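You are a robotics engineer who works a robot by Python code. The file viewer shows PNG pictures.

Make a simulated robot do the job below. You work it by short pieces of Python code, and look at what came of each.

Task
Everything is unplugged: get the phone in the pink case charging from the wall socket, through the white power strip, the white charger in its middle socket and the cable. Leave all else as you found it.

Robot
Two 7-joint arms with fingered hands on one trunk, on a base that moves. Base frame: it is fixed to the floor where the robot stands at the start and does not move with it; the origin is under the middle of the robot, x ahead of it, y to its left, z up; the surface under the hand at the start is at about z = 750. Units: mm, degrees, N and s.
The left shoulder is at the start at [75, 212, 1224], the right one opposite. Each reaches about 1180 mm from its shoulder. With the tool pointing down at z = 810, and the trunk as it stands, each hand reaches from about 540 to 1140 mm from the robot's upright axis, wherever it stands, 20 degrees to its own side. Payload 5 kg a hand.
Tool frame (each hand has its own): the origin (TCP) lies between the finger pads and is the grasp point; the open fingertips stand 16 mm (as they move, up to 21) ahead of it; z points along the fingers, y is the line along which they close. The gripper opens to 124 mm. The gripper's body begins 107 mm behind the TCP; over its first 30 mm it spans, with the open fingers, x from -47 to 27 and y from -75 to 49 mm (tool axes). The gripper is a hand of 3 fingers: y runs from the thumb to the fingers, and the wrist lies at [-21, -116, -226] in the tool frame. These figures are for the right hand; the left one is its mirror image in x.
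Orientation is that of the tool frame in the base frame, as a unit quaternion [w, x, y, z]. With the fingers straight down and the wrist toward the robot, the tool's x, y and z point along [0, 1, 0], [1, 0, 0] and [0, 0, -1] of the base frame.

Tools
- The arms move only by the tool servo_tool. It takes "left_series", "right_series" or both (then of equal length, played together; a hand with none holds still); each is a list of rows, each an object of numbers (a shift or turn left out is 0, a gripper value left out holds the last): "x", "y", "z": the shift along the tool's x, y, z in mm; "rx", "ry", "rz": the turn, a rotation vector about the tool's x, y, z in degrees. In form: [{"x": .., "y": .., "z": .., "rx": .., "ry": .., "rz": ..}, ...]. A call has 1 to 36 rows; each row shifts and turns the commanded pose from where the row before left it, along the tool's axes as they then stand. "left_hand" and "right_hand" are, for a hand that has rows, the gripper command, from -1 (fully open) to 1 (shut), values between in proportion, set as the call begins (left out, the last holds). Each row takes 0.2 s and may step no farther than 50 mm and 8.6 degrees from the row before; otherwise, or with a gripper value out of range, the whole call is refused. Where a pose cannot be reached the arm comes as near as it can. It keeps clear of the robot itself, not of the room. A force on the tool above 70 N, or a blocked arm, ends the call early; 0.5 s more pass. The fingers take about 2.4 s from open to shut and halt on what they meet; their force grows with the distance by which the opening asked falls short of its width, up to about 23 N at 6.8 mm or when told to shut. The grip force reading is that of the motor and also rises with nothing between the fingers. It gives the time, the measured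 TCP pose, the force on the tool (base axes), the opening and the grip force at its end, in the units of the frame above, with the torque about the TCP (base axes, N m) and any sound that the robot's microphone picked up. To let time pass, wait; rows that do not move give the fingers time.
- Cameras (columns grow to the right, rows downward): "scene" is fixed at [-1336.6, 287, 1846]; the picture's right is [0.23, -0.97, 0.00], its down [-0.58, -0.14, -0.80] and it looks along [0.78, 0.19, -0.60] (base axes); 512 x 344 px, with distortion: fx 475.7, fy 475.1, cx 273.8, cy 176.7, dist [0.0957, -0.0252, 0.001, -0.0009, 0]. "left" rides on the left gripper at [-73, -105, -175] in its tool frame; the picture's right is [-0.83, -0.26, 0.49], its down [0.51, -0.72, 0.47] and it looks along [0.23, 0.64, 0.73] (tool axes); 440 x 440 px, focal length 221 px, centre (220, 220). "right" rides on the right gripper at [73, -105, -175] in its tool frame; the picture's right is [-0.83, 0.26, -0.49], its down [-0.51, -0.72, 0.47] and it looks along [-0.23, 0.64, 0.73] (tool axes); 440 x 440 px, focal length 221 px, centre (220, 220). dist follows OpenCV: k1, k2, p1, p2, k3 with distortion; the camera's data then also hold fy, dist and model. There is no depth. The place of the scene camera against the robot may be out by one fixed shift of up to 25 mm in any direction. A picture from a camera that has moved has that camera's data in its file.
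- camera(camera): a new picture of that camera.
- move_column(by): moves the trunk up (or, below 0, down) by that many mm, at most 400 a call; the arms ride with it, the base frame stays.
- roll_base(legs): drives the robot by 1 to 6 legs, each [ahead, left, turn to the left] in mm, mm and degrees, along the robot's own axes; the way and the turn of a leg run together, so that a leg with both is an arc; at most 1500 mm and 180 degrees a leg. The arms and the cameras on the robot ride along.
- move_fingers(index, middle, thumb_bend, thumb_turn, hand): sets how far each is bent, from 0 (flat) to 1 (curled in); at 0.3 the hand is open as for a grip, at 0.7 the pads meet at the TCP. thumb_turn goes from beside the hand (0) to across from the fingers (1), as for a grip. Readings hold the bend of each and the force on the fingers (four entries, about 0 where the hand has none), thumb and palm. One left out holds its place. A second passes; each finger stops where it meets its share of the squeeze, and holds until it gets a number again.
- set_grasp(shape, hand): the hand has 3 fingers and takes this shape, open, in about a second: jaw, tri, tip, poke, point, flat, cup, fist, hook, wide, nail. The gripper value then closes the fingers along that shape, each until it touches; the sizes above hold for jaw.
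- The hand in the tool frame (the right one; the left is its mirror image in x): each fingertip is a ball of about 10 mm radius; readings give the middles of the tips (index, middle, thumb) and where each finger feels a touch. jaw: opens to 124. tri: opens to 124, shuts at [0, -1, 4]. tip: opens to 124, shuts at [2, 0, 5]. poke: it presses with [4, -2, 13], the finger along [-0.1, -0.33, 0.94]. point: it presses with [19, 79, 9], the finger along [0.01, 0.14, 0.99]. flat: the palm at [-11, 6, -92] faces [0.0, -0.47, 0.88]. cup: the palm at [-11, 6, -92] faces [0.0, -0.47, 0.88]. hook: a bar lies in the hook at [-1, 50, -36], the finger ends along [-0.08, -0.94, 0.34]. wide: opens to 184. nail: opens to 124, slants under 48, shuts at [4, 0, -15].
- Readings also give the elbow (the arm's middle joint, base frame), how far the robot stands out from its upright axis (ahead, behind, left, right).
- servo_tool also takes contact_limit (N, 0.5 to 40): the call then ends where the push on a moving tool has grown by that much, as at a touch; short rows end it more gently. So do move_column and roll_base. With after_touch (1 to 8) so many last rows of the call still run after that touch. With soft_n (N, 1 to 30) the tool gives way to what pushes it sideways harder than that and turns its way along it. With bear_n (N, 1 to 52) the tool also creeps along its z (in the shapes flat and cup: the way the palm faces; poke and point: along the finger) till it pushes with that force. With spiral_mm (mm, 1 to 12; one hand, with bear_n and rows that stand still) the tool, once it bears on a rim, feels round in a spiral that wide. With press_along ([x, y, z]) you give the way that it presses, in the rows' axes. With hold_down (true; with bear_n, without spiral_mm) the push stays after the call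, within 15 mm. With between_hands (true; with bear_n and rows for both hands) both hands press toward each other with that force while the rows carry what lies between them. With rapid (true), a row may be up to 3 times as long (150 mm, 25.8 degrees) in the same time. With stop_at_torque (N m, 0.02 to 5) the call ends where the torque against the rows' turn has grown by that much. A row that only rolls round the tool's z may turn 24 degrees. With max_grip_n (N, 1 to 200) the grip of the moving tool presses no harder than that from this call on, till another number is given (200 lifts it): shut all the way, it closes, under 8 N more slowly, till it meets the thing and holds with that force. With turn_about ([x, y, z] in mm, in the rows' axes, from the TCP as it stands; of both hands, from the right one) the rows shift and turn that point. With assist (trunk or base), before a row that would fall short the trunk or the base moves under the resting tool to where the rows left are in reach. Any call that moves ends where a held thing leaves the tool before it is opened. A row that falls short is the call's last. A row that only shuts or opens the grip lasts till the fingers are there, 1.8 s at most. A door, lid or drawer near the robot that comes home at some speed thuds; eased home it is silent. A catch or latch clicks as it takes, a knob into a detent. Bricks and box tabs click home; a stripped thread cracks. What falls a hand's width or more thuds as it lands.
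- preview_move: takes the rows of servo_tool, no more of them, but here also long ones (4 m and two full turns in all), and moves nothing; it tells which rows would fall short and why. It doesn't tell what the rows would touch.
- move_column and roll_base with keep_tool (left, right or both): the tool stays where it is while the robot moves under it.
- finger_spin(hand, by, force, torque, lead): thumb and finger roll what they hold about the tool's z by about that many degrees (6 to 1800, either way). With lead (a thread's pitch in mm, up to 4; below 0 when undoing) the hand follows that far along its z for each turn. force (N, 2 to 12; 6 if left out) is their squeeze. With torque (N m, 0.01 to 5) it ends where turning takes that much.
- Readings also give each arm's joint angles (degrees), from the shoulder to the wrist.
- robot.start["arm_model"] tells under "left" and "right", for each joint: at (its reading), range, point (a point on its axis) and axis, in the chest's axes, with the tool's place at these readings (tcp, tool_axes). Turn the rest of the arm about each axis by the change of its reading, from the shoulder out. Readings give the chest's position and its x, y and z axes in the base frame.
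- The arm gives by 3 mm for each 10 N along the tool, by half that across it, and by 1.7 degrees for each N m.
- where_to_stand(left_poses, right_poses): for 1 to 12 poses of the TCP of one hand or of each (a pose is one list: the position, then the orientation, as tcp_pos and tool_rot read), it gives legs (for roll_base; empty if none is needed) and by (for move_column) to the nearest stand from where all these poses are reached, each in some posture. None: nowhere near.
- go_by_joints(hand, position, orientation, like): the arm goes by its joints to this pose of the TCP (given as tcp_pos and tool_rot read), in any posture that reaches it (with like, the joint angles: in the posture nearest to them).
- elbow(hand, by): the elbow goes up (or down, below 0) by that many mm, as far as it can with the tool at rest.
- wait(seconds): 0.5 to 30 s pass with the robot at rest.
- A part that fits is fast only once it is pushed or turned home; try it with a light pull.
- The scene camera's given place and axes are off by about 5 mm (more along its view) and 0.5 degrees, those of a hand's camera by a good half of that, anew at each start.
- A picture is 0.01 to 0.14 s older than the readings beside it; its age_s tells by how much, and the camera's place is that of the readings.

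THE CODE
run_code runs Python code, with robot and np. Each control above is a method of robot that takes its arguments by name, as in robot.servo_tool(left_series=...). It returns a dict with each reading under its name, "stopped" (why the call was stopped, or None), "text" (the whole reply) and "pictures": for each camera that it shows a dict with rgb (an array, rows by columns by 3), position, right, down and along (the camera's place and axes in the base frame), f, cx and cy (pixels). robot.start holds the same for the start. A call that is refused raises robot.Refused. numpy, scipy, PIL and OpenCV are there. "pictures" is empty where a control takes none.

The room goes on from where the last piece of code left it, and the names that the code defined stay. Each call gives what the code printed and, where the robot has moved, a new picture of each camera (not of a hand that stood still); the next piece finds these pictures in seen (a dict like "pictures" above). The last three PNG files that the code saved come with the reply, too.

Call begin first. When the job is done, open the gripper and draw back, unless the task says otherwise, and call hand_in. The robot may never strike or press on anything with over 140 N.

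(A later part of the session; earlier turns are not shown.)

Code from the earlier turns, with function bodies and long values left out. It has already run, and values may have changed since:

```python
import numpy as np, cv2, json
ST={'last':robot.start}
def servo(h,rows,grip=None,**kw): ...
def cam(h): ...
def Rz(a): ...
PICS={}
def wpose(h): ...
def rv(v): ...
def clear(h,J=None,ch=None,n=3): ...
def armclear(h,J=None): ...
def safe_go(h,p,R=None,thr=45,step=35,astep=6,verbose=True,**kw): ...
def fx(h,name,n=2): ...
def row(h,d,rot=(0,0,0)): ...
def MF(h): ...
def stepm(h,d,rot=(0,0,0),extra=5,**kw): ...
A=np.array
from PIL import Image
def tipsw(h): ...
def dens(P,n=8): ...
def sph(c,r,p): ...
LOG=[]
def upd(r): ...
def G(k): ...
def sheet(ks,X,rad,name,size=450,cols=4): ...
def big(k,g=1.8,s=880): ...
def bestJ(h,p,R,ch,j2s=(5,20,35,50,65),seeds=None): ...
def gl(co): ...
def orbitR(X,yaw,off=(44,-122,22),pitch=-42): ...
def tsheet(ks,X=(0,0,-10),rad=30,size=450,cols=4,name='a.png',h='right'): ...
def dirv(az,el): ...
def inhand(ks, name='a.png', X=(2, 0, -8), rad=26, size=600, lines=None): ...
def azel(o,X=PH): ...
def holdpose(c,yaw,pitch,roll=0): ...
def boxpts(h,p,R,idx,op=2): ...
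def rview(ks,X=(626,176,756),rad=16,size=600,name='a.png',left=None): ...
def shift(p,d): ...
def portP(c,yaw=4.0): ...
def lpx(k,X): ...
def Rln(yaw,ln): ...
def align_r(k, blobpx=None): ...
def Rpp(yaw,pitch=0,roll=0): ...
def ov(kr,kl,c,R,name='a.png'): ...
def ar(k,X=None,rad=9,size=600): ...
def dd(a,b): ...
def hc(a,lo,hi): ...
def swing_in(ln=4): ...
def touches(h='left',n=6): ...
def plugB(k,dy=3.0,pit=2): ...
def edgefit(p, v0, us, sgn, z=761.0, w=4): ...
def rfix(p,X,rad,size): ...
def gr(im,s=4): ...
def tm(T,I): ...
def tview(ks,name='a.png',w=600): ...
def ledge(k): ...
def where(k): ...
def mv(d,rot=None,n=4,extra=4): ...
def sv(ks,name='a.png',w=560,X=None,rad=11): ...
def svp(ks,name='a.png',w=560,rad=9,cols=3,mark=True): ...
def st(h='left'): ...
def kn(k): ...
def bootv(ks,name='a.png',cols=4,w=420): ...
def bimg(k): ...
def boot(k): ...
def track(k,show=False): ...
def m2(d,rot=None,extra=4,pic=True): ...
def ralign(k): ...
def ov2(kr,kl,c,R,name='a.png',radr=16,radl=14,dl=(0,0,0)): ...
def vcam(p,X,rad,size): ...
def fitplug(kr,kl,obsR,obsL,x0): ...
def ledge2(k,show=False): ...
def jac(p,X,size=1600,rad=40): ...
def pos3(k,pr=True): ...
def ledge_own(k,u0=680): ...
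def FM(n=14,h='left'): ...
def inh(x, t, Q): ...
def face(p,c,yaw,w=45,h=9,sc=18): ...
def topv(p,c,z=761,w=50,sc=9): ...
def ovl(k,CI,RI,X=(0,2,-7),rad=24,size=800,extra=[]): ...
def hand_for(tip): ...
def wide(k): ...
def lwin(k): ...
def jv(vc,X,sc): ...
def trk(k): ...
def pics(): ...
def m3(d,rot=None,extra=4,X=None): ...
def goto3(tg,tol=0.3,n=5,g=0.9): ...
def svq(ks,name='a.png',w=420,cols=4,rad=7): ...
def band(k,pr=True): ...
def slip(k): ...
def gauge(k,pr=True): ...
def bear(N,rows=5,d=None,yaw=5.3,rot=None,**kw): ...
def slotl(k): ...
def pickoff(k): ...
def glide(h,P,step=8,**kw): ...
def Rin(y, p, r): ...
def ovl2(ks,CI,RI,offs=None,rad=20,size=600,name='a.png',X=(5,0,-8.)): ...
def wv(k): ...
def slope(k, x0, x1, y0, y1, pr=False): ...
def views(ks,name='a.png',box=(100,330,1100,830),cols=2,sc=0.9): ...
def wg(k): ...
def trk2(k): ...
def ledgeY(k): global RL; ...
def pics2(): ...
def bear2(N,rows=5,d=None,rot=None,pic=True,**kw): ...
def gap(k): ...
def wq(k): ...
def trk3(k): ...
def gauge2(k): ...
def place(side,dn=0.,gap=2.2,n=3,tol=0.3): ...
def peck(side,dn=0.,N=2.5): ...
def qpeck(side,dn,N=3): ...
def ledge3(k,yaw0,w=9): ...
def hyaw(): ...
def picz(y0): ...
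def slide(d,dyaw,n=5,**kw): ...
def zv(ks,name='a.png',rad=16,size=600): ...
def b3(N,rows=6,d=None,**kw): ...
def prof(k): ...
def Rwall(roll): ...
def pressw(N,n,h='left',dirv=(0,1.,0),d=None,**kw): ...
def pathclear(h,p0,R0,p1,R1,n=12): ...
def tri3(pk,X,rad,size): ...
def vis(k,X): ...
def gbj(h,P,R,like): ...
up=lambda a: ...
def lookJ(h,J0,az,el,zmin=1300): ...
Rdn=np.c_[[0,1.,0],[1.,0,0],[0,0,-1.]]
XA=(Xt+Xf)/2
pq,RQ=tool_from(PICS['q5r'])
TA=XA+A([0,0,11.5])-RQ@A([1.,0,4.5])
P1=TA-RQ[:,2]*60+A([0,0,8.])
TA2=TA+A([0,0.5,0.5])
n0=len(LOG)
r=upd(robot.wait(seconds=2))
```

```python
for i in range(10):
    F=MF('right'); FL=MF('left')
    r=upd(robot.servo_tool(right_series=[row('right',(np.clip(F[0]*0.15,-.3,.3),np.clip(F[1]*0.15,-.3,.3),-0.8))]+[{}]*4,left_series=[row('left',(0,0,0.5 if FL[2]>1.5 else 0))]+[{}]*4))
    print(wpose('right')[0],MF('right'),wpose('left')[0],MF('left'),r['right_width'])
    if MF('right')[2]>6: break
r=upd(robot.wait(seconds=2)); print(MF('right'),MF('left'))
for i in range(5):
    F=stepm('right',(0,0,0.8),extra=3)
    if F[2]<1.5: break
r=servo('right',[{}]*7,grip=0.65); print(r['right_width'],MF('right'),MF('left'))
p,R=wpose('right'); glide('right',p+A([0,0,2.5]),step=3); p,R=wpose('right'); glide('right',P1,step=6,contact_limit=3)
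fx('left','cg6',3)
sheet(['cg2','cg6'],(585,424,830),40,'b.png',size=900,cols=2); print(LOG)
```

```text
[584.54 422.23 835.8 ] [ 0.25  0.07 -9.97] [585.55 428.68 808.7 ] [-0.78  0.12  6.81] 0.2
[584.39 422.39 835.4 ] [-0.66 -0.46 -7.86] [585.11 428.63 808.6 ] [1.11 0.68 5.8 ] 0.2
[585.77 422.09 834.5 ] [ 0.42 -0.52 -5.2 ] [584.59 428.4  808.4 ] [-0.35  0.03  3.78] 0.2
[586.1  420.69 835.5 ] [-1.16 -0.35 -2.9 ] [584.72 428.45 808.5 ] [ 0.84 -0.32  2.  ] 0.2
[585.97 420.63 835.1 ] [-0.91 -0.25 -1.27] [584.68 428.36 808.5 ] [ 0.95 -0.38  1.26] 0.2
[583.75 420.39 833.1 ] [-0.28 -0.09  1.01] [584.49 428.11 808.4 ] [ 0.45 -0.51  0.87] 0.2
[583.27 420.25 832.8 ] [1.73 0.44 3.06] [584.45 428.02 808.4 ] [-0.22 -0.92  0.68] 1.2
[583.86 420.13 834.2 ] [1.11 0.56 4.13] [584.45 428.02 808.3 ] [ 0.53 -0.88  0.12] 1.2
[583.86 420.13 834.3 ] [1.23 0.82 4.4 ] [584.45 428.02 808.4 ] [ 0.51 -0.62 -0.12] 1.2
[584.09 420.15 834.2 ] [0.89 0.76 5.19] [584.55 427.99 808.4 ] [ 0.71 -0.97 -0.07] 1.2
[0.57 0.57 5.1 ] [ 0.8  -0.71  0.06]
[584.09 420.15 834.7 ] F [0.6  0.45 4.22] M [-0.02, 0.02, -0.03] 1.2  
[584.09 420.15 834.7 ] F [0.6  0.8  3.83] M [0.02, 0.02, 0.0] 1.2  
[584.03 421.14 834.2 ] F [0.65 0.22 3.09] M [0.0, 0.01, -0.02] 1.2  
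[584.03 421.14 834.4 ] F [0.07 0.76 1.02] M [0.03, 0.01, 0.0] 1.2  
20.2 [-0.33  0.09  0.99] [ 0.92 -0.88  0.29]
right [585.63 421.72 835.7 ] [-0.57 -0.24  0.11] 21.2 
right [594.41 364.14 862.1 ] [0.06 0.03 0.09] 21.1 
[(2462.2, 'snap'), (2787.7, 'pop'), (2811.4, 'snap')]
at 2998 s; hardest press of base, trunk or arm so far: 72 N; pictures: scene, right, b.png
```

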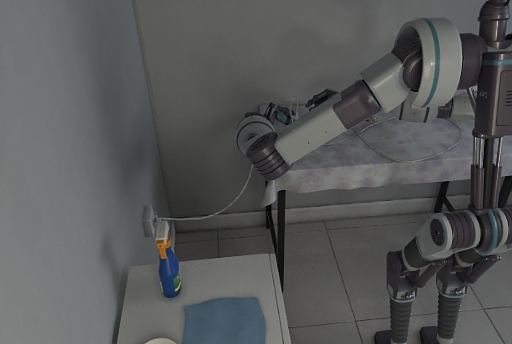

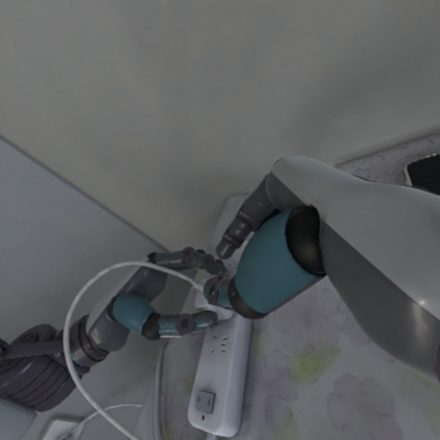

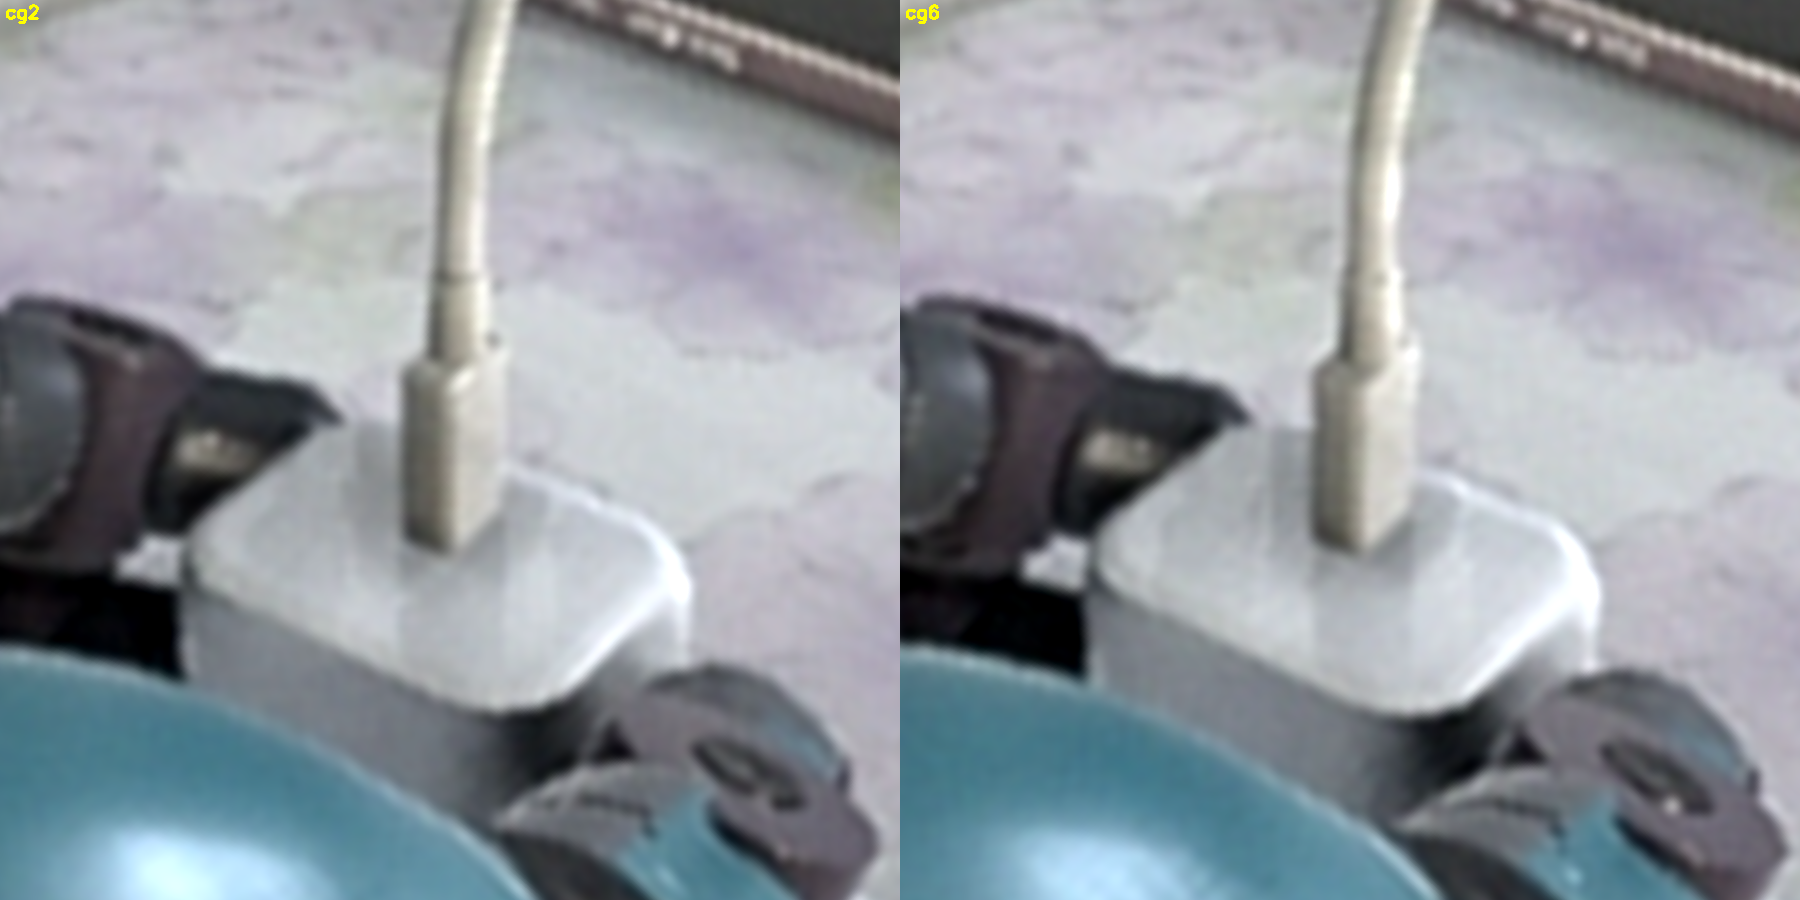

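```python
servo('right',[{}]*6,grip=1.0,max_grip_n=20)
ax=Rz(10)@A([1.,0,0]); RH=rv(-15*ax)@RQ; print(RH.round(2).T)
PS=XA+Rz(10)@A([-67,1.,0]); PS[2]=781+10
TS=PS-RH@A([2.,0,4.5])
p,R=wpose('right')
safe_go('right',TS+A([8,-55,45.]),RH,thr=45,step=15,astep=4,contact_limit=3)
glide('right',TS+A([0,0,12.]),step=6,contact_limit=2.5)
fx('left','ch1',2); fx('right','ch1r',2); print(tipsw('right'),armclear('right'))
Image.fromarray(np.hstack([big('ch1',1.4),big('ch1r',1.4)])).save('a.png')
```

```text
[[-0.03  0.56  0.83]
 [ 0.99  0.13 -0.05]
 [-0.14  0.82 -0.56]]
right uvz [527.12 353.32 839.4 ] F [ 0.74  0.26 -2.  ] M [-0.01, 0.0, 0.01] w 0.0 g 19.7 stop: None
    err [-0.05 -0.86  2.53] [ 0.02 -0.34 -0.35] J [62.5, 12.6, -77.5, 97.5, 11.7, -39.0, 105.9] elbow [ 324.83 -282.12  944.2 ]
    clear [(51, 'arc', 'hand'), (96, 'table', 'hand'), (110, 'charger', 'hand')] worst arm 120 arm-arm (192, 'hand', 'hand')
right [520.25 409.44 802.9 ] [ 0.05  0.17 -0.04] 0.0 
[array([525.32, 417.22, 803.26]), array([527.29, 344.3 , 832.18]), array([511.89, 410.14, 800.87])] 89.62677547494616
at 3008 s; hardest press of base, trunk or arm so far: 72 N; pictures: scene, right, a.png
```

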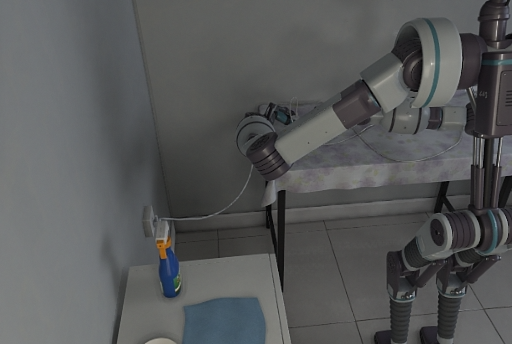

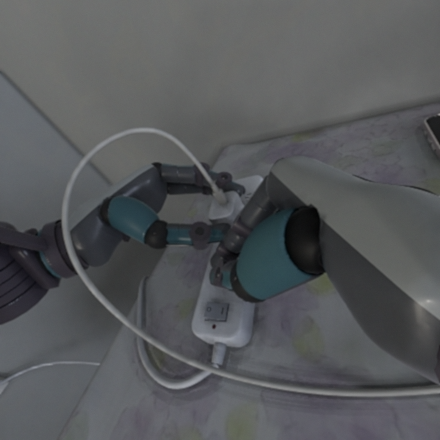

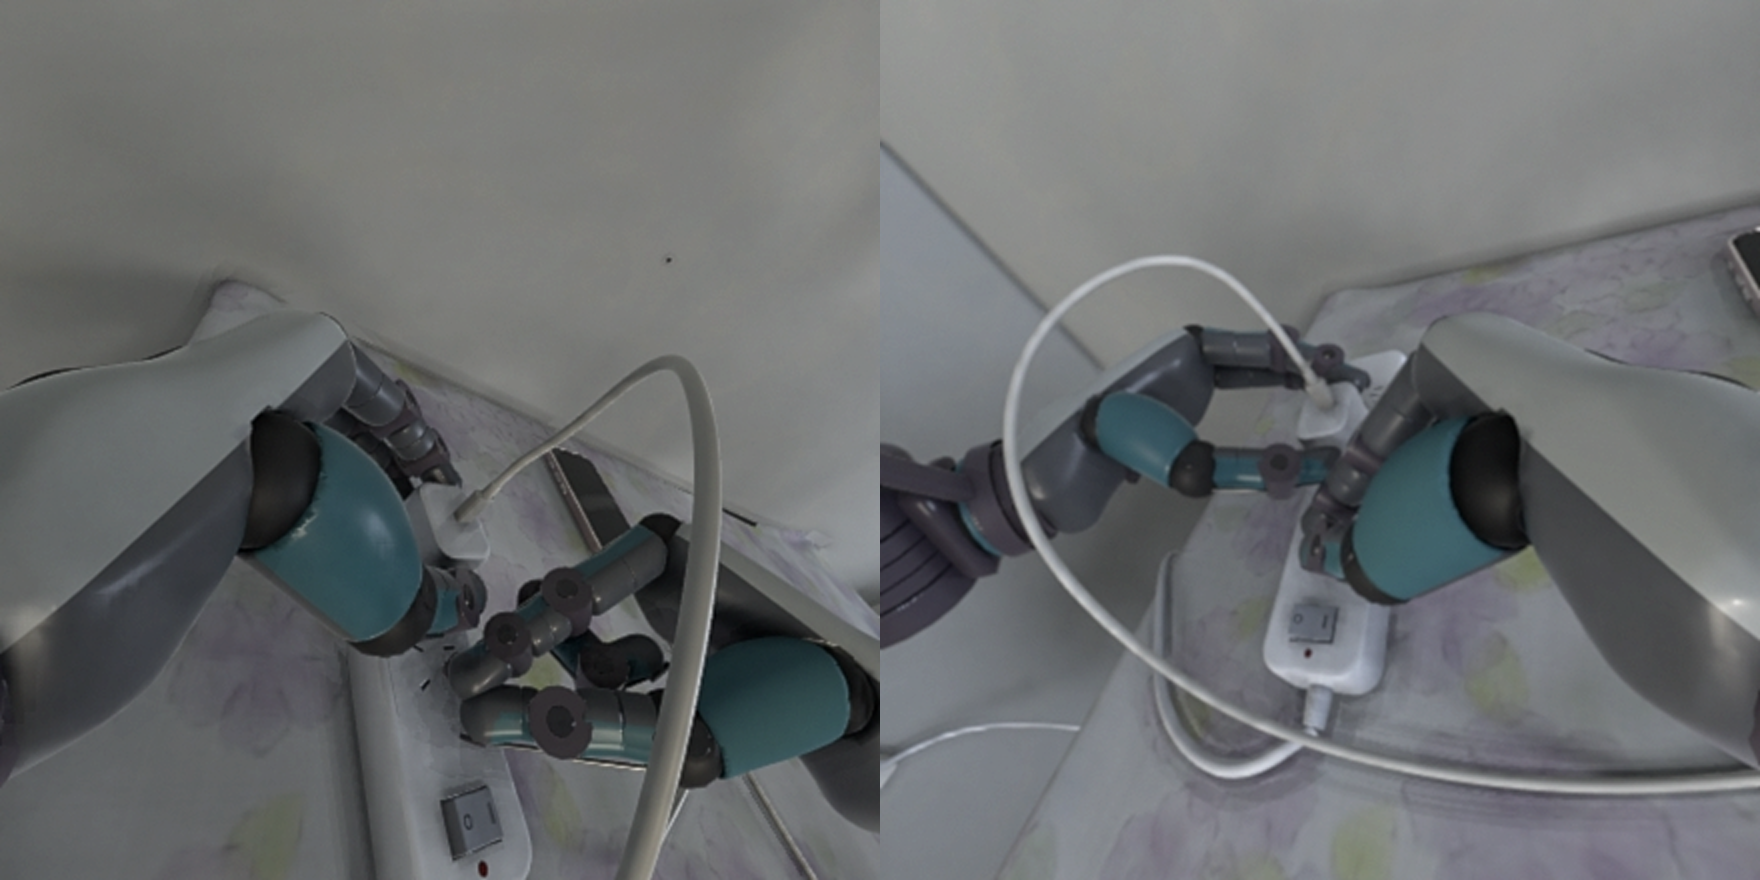

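```python
p,R=wpose('right'); glide('right',p+A([0,0,-14.]),step=2,contact_limit=2.5)
for i in range(14):
    F=MF('right') if 'right_mean force' in ST['last'] else A([0,0,0.])
    F=stepm('right',(np.clip(F[0]*0.15,-.3,.3),np.clip(F[1]*0.15,-.3,.3),-1.0),extra=3)
    if F[2]>13: break
print(MF('left')); fx('left','ch2',3); n0=len(LOG)
for i in range(8):
    FL=MF('left'); FL=stepm('left',(np.clip(FL[0]*0.1,-.3,.3),np.clip(FL[1]*0.1,-.3,.3),0.7),extra=3); print('      right',MF('right'))
    if FL[2]<-9 or len(LOG)>n0 or MF('right')[2]>22: break
r=upd(robot.wait(seconds=2)); print(MF('left'),MF('right'))
fx('left','ch3',3)
sheet(['ch2','ch3'],(555,420,795),60,'b.png',size=900,cols=2)
```

```text
right [519.2  410.36 795.7 ] [-0.27 -0.43  2.  ] 0.0 stopped in row 5 (right hand): the force on the tool changed by as much as was asked; the commanded pose now lies on the row's line, as far along as the tool got
[520.57 411.45 795.8 ] F [ 0.18 -0.28  3.03] M [0.0, 0.0, 0.0] 0.0  
[520.53 411.36 795.6 ] F [-0.06 -0.13  4.22] M [0.05, 0.0, -0.05] 0.0  
[520.53 411.36 795.7 ] F [ 0.06 -0.13  4.35] M [0.02, 0.05, -0.02] 0.0  
[520.71 410.97 795.5 ] F [-0.08 -0.04  6.8 ] M [0.03, 0.06, 0.02] 0.0  
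[520.58 410.91 795.3 ] F [ 0.57 -1.02  8.66] M [0.03, 0.07, 0.01] 0.0  
[521.65 408.91 794.3 ] F [ 0.62 -1.    9.67] M [0.08, 0.12, -0.01] 0.0  
[520.16 409.79 792.9 ] F [ 0.19 -1.65 10.66] M [0.04, 0.13, 0.03] 0.0  
[519.65 409.55 792.6 ] F [ 1.05 -0.39 11.85] M [0.11, 0.1, 0.02] 0.0  
[521.   409.16 793.5 ] F [ 0.77 -0.75 13.27] M [0.11, 0.12, 0.04] 0.0  
[0.52 1.03 0.07]
[585.92 427.37 809.9 ] F [-0.4   1.36  0.26] M [0.03, -0.05, -0.1] 35.9  
      right [ 0.69 -0.61 14.47]
[585.87 427.81 810.2 ] F [-0.38  0.74 -1.88] M [0.06, -0.11, -0.07] 35.9  
      right [ 0.39 -0.58 13.77]
[584.49 427.26 811.2 ] F [ 0.07  0.65 -3.25] M [0.12, -0.08, -0.06] 36.0  
      right [ 0.31 -0.66 14.07]
[583.91 428.01 811.1 ] F [-0.31  1.03 -4.08] M [0.08, -0.14, -0.04] 35.9  
      right [ 0.08 -0.72 14.61]
[583.88 427.91 811.1 ] F [-0.23  0.98 -9.54] M [0.1, -0.16, -0.06] 35.9  
      right [-0.38 -0.23 14.61]
[-0.39  0.66 -9.56] [ 0.01 -0.46 14.45]
at 3025 s; hardest press of base, trunk or arm so far: 72 N; pictures: scene, right, b.png
```

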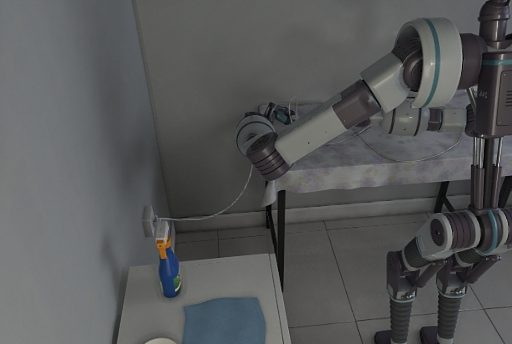

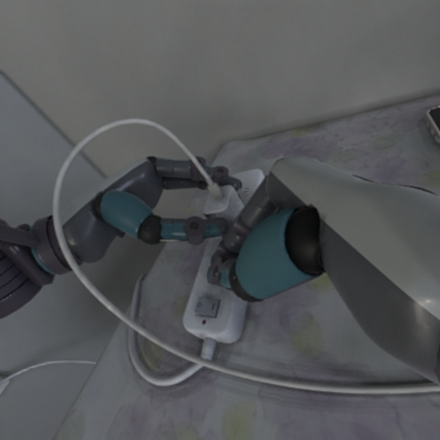

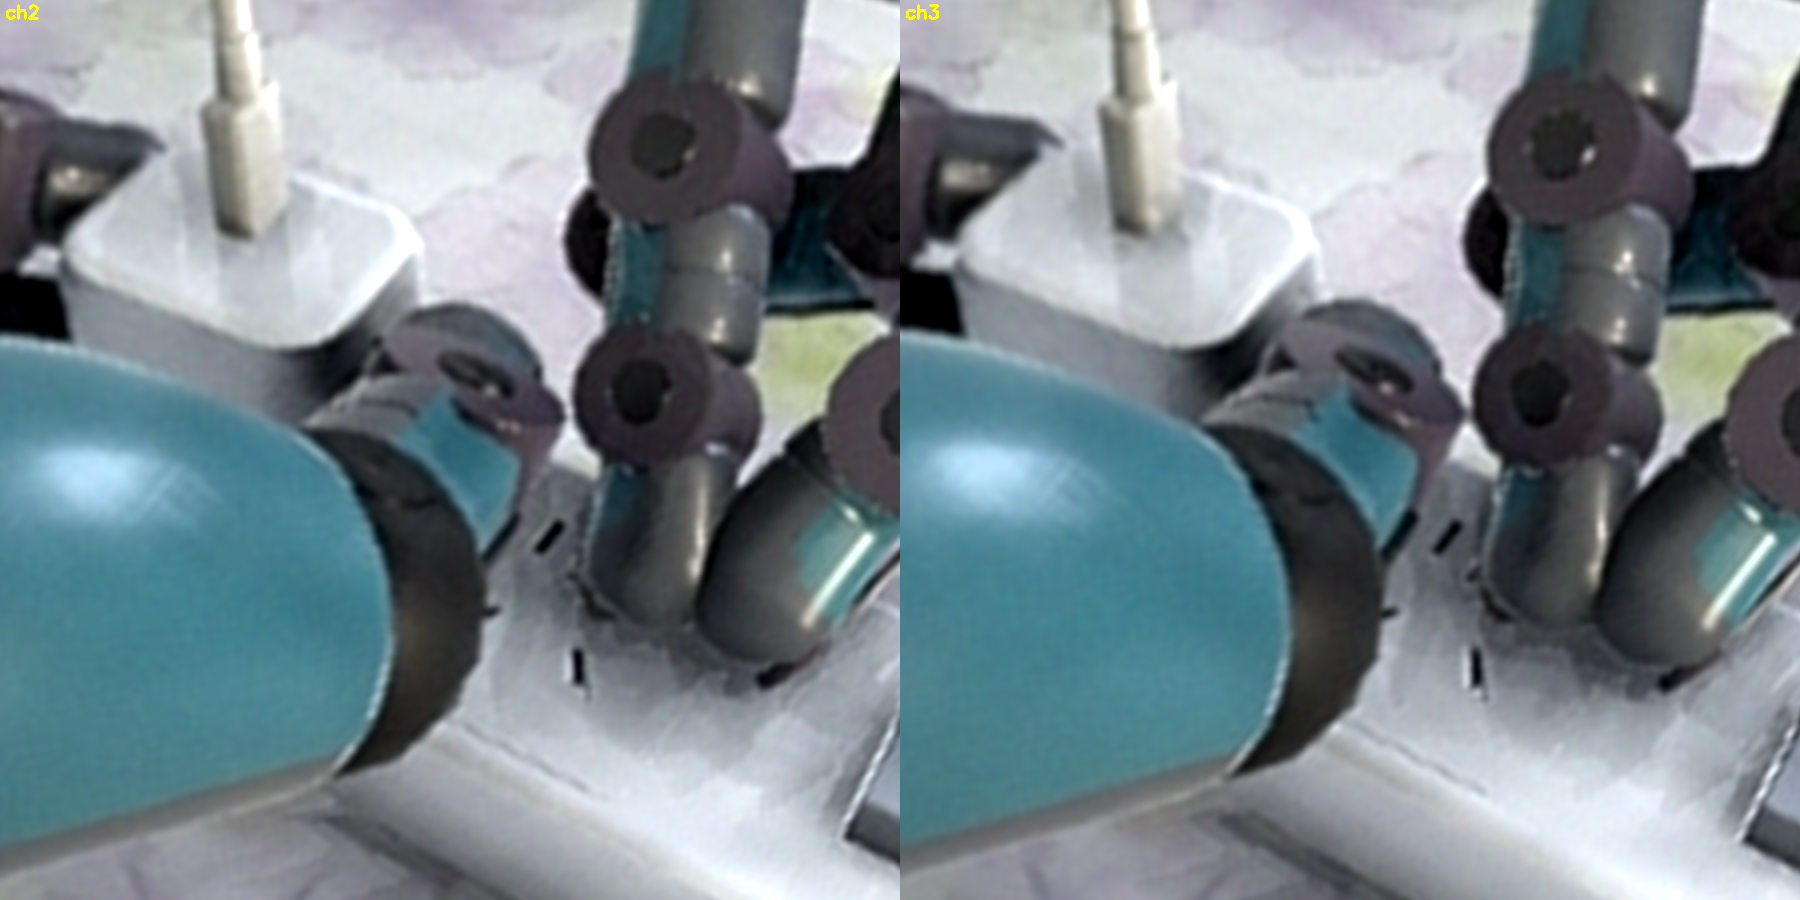

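```python
for i in range(8):
    FL=stepm('left',(0,0,-0.7),extra=3)
    if FL[2]>-1: break
for i in range(8):
    F=stepm('right',(0,0,2.0),extra=3)
    if F[2]<0.8: break
p,R=wpose('right'); glide('right',p+A([0,-3,12.]),step=4)
p,R=wpose('right'); glide('right',p+A([12,-70,35.]),step=8,contact_limit=3)
print(MF('left'))
r=servo('left',[{}]*8,grip=-0.25); print(r['left_width'],MF('left'))
p,R=wpose('left'); glide('left',p-R[:,2]*75+A([0,0,5.]),step=8,contact_limit=3)
fx('left','ci1',3); fx('right','ci1r',3)
Image.fromarray(np.hstack([big('ci1',1.4),big('ci1r',1.4)])).save('a.png'); print(LOG)
```

```text
[584.31 427.65 810.6 ] F [-1.27  1.39 -9.51] M [0.07, -0.14, -0.18] 36.5  
[584.85 428.51 809.5 ] F [-0.62  1.36 -8.81] M [0.06, -0.16, -0.1] 36.5  
[584.04 428.07 809.8 ] F [-1.23  1.36 -8.86] M [0.06, -0.1, -0.13] 36.5  
[584.37 427.52 809.3 ] F [ 1.23  0.96 -6.08] M [0.05, -0.18, -0.1] 36.7  
[584.15 427.49 808.3 ] F [ 0.96  0.28 -6.63] M [0.04, -0.0, -0.08] 37.1  
[584.59 427.54 808.1 ] F [-2.06 -0.4  -5.03] M [0.06, 0.03, -0.02] 37.0  
[584.25 427.77 808.  ] F [-0.95 -1.08 -3.93] M [0.03, 0.09, -0.01] 36.7  
[584.1  427.94 807.9 ] F [-0.99 -0.37 -0.03] M [0.02, 0.11, 0.06] 36.7  
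[520.31 407.6  793.5 ] F [-0.74  0.06  8.66] M [0.08, 0.13, -0.01] 0.0  
[518.02 409.2  793.1 ] F [-0.64  0.37  5.12] M [0.04, 0.08, -0.01] 0.0  
[520.16 409.79 793.4 ] F [-0.77  0.3   3.13] M [0.01, 0.06, -0.02] 0.0  
[519.71 410.28 794.7 ] F [0.22 0.12 0.04] M [0.01, 0.02, 0.02] 0.0  
right [521.21 407.16 808.5 ] [0.07 0.05 0.03] 0.0 
right [531.59 336.94 842.1 ] [-0.2   0.24 -0.11] 0.0 
[ 1.5  -1.1   3.77]
76.6 [ 0.05 -0.21  0.13]
left [575.75 494.42 846.1 ] [-0.    0.02  0.13] 76.7 
[(2462.2, 'snap'), (2787.7, 'pop'), (2811.4, 'snap')]
at 3051 s; hardest press of base, trunk or arm so far: 72 N; pictures: scene, right, left, a.png
```

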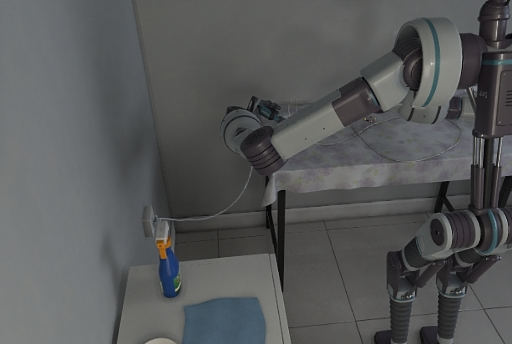

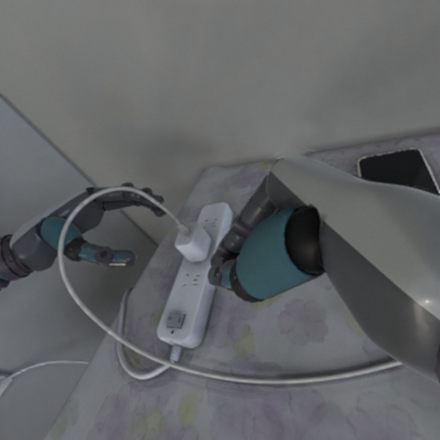

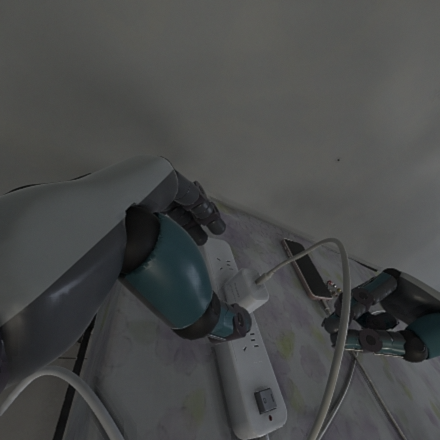

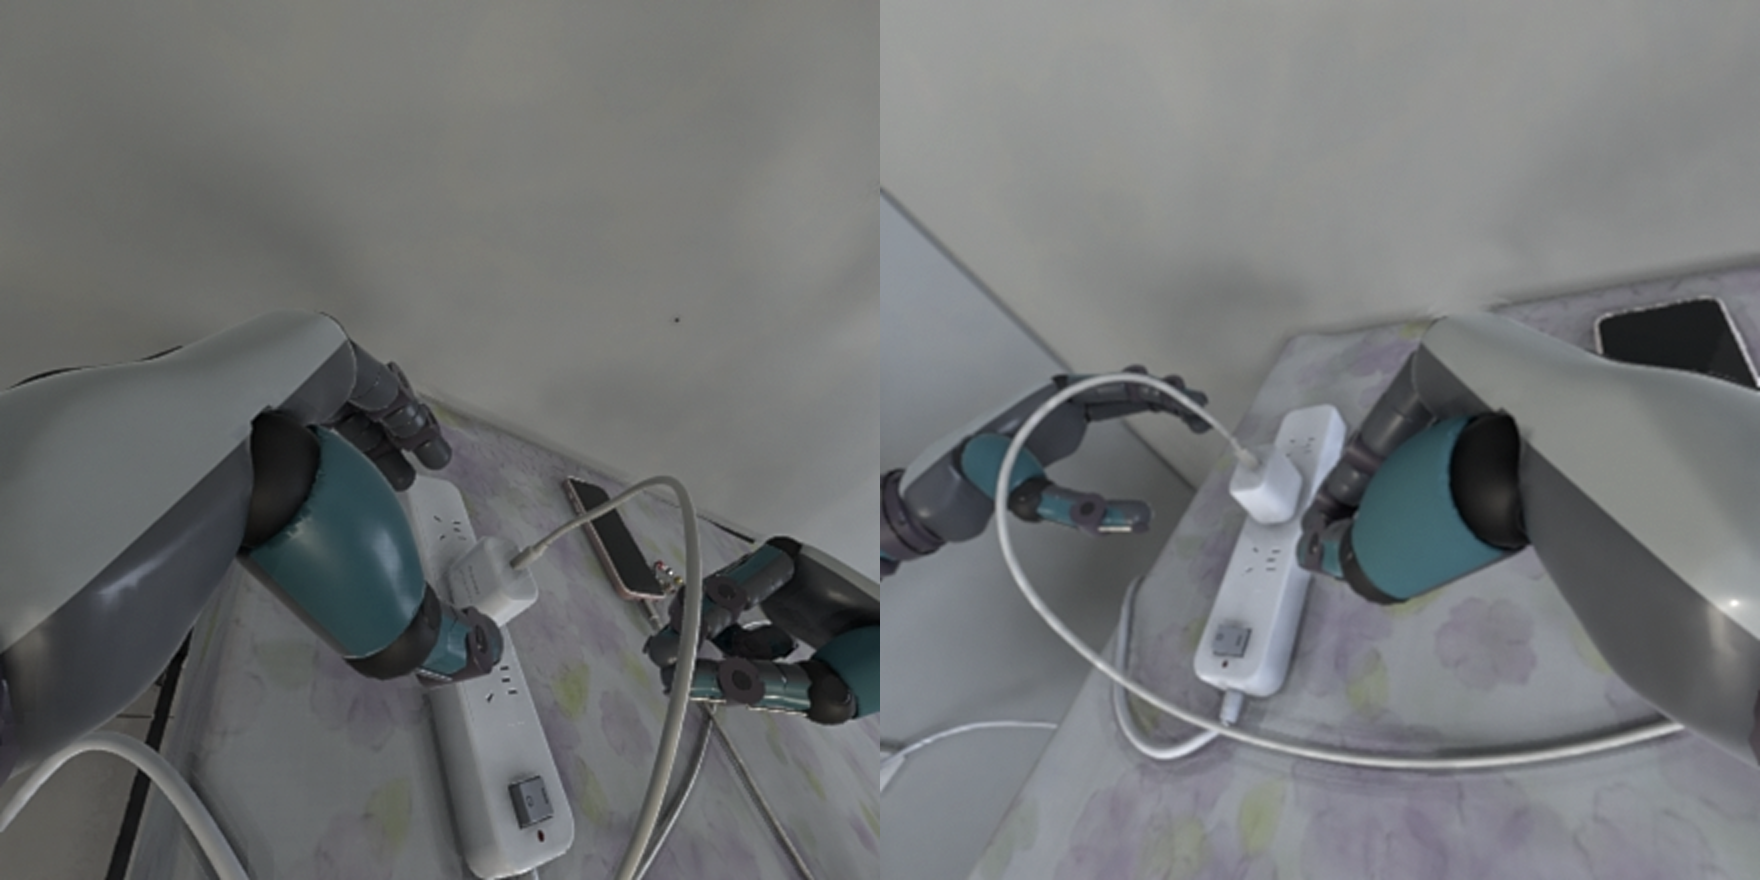

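```python
p,R=wpose('right'); safe_go('right',A([570,230,960.]),R,thr=45,step=25)
p,R=wpose('left'); safe_go('left',A([560,580,1010.]),R,thr=45,step=25)
safe_go('left',A([520,620,1150.]),R,thr=45,step=30)
safe_go('right',A([560,150,1030.]),rv(A([0,8,0.]))@Rdn,thr=50,step=30,astep=7)
upd(robot.set_grasp(shape='jaw',hand='right')); servo('right',[{}]*5,grip=-1.0,max_grip_n=200); servo('left',[{}]*5,grip=-1.0)
s=np.mean([cam('scene')['rgb'].astype(float) for i in range(3)],0); s0=robot.start['pictures']['scene']['rgb'].astype(float)
f=lambda a: cv2.resize(np.clip(a*1.4,0,255).astype(np.uint8),(960,645),interpolation=cv2.INTER_CUBIC)
g=lambda a: cv2.resize(np.clip(a[85:200,240:432]*1.4,0,255).astype(np.uint8),(960,575),interpolation=cv2.INTER_CUBIC)
Image.fromarray(np.vstack([np.hstack([f(s0),f(s)]),np.hstack([g(s0),g(s)])])).save('a.png')
fx('right','cj1r',4); fx('left','cj1',4)
Image.fromarray(np.hstack([big('cj1',1.4),big('cj1r',1.4)])).save('b.png')
```

```text
right uvz [570.61 231.31 959.9 ] F [ 0.12  0.6  -0.3 ] M [0.01, 0.03, -0.02] w 0.0 g 20.3 stop: None
    err [ 0.61  1.31 -0.1 ] [0. 0. 0.] J [73.0, 27.3, -74.5, 111.2, 29.0, -41.8, 102.2] elbow [ 355.61 -404.21 1034.6 ]
    clear [(188, 'arc', 'hand'), (207, 'table', 'elbow'), (212, 'phone', 'hand')] worst arm 143 arm-arm (299, 'upper', 'upper')
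left uvz [ 558.15  579.06 1008.2 ] F [ 0.34 -0.23  0.1 ] M [-0.01, 0.0, 0.0] w 76.7 g 0.1 stop: None
    err [-1.85 -0.94 -1.8 ] [ 0.03 -0.08 -0.43] J [3.0, 69.0, 16.6, 85.5, 138.1, -52.5, -5.5] elbow [ -14.89  657.1  1132.3 ]
    clear [(194, 'arc', 'hand'), (212, 'lwall', 'fore'), (214, 'bottle', 'elbow')] worst arm 112 arm-arm (299, 'upper', 'upper')
left uvz [ 518.22  618.88 1150.9 ] F [-0.15  1.02  0.7 ] M [-0.0, -0.03, -0.02] w 76.7 g 0.1 stop: None
    err [-1.78 -1.12  0.9 ] [ 0.16 -0.2   0.02] J [-9.4, 70.4, 42.6, 89.0, 133.7, -62.0, 7.4] elbow [ -44.48  664.16 1166.7 ]
    clear [(173, 'lwall', 'fore'), (198, 'bottle', 'elbow'), (301, 'cab', 'elbow')] worst arm 174 arm-arm (299, 'upper', 'upper')
right uvz [ 558.87  148.94 1030.7 ] F [ 0.59 -0.43 -0.9 ] M [-0.0, 0.02, 0.01] w 0.0 g 19.4 stop: None
    err [-1.13 -1.06  0.7 ] [ 0.05  0.14 -0.24] J [103.2, 16.4, -85.2, 110.7, 54.6, -96.3, 91.1] elbow [ 469.24 -314.38 1236.7 ]
    clear [(230, 'bwall', 'hand'), (250, 'arc', 'hand'), (346, 'phone', 'hand')] worst arm 262 arm-arm (299, 'upper', 'upper')
at 3077 s; hardest press of base, trunk or arm so far: 72 N; pictures: scene, right, left, a.png, b.png
```

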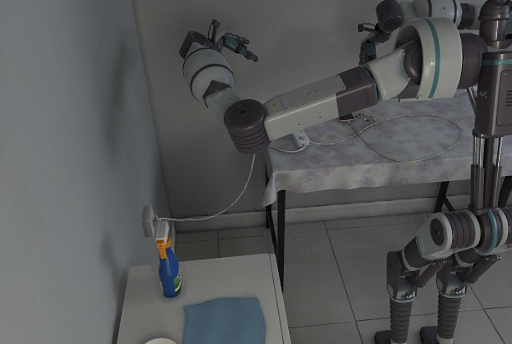

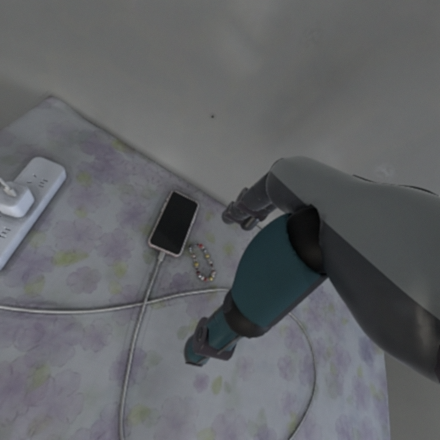

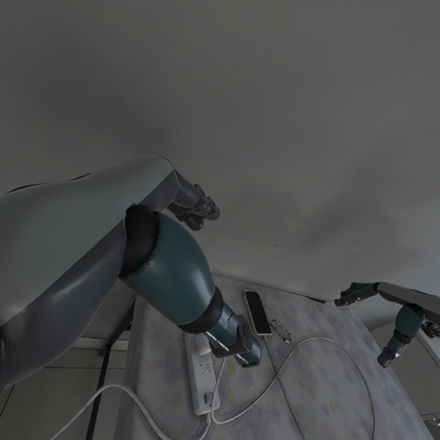

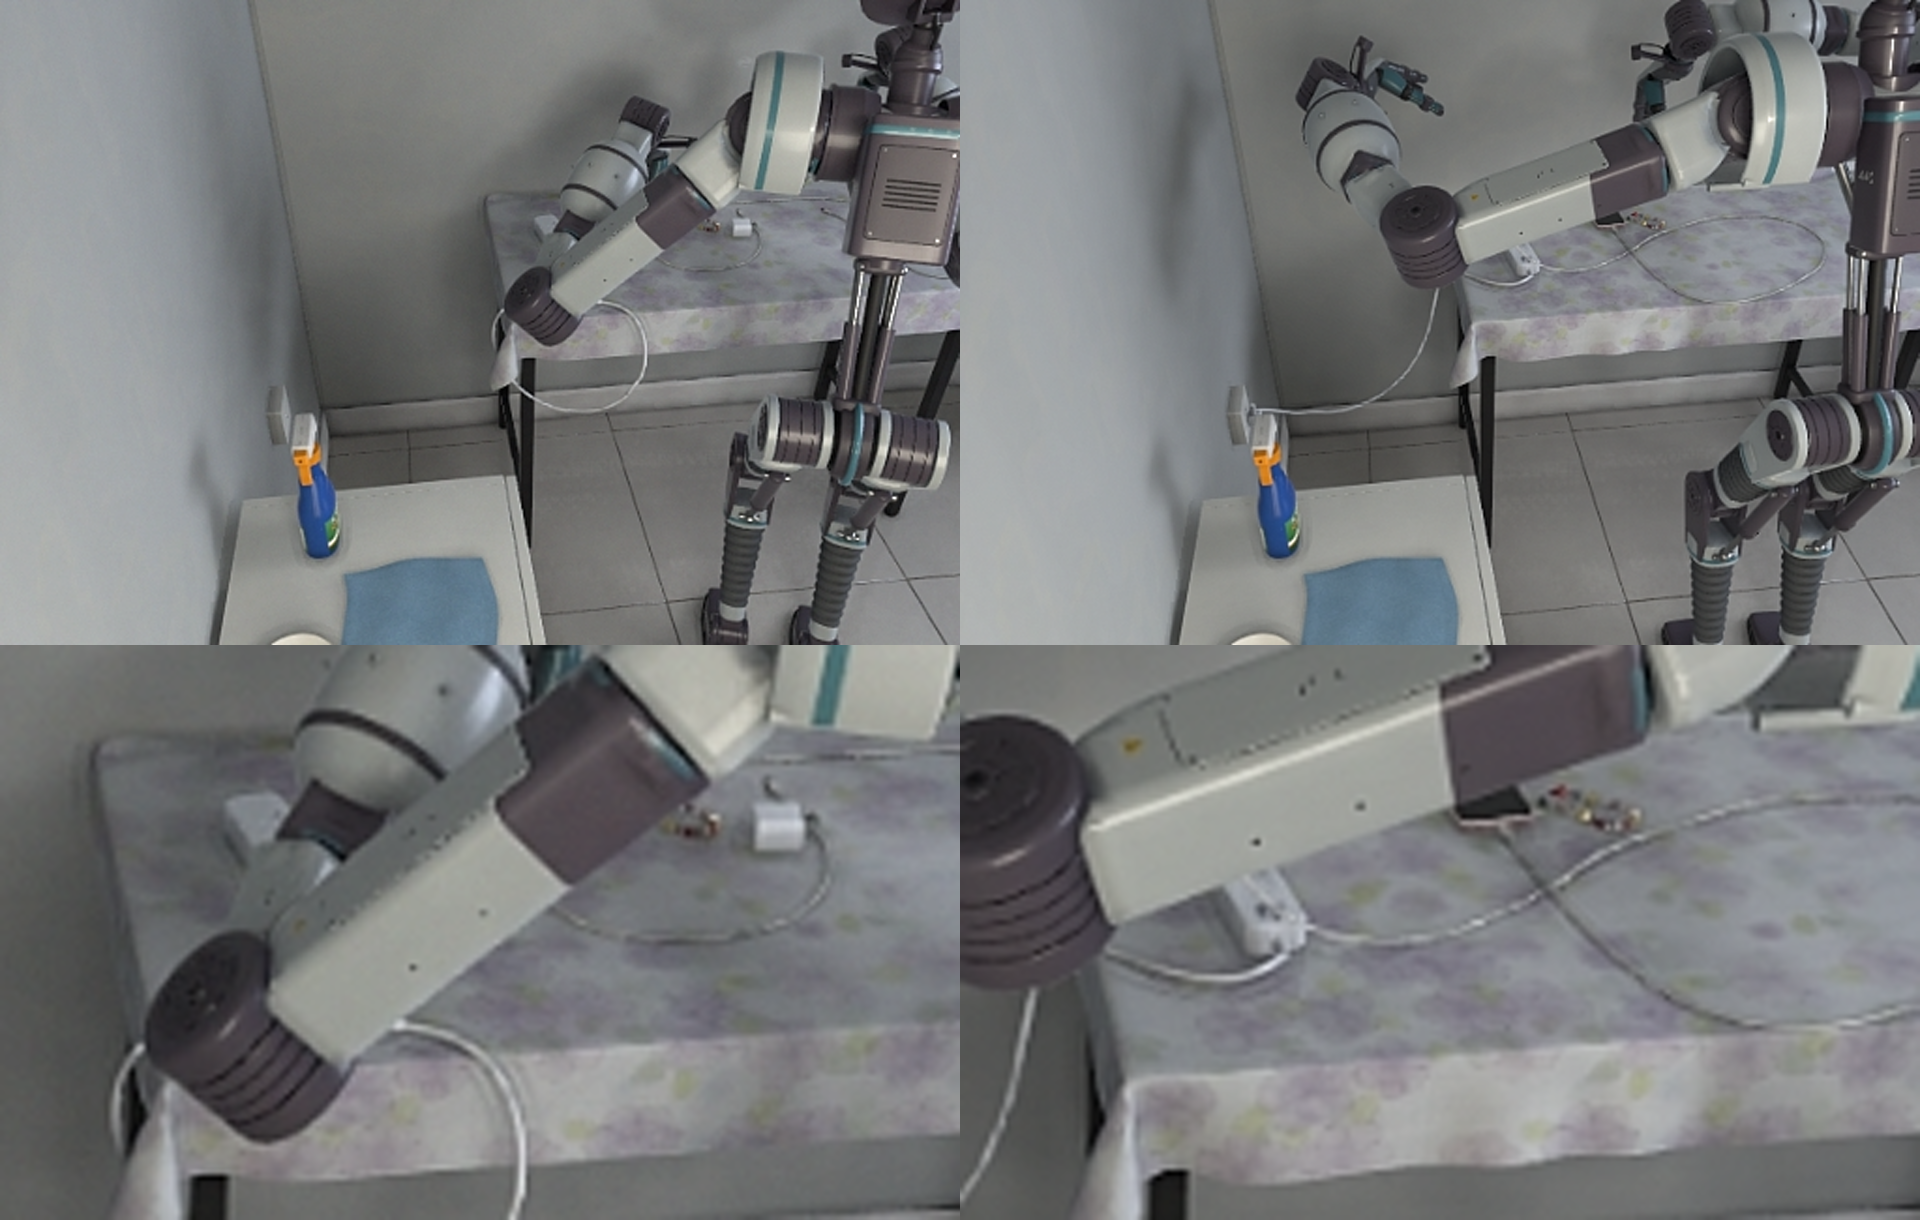

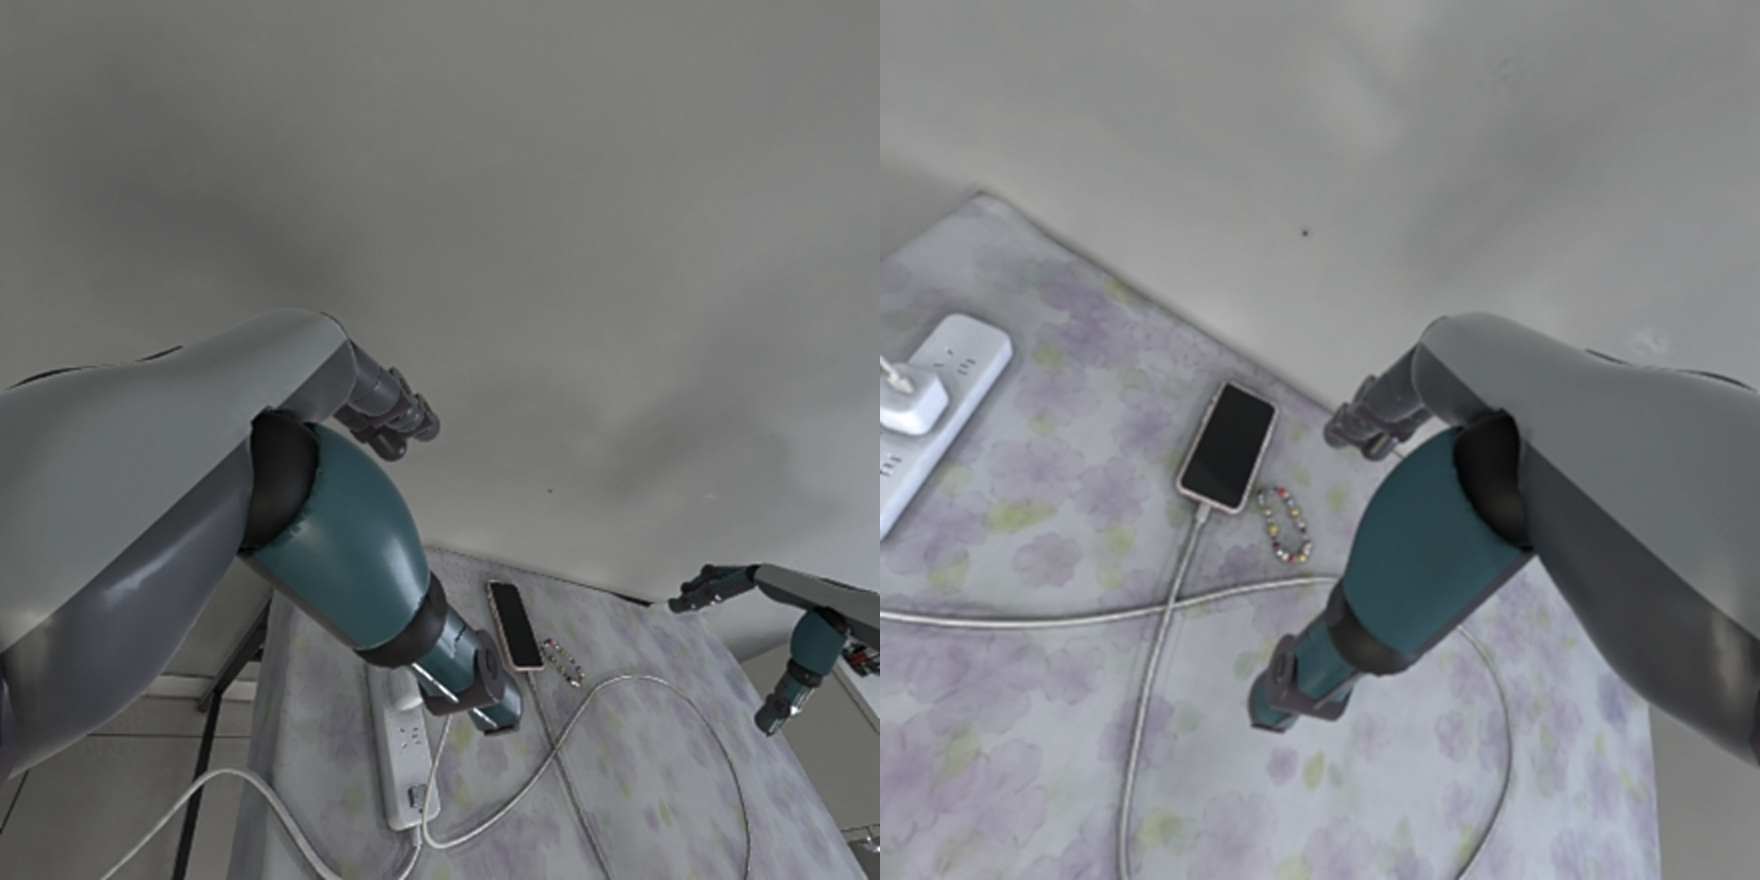

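```python
early=[k for k in list(PICS)[:40] if vis(k,(660,120,755)) and vis(k,(660,120,755))<560]; print(early)
def tv(k,c,w=130,sc=2.4,z=755):
    im=topv(G(k),c,z,w,sc).copy(); n=im.shape[0]
    for t in range(-120,121,40):
        q=int(n/2+t*sc); cv2.line(im,(q,0),(q,n),(255,255,0),1); cv2.line(im,(0,q),(n,q),(255,255,0),1)
    cv2.putText(im,k,(5,18),0,0.6,(255,0,0),2); return im
ims=[tv(k,(680,140)) for k in (early[:5]+['cj1r']*6)[:5]+['cj1r']]
Image.fromarray(np.vstack([np.hstack(ims[:3]),np.hstack(ims[3:6])])).save('a.png')
```

```text
['s1', 'r1', 'r2', 'r3', 'p1', 'p2', 'p3', 'q1', 'q2', 'q3', 'f1', 'c1', 'c2', 'g2', 'g3', 'g5', 'n0', 'n1', 'n2', 'n3', 'n4', 'n5', 'n6', 'n7', 'n8', 'h1', 'h2', 'h3', 'h4', 't1', 't2', 't3', 't4', 't5']
at 3077 s; hardest press of base, trunk or arm so far: 72 N; pictures: a.png
```

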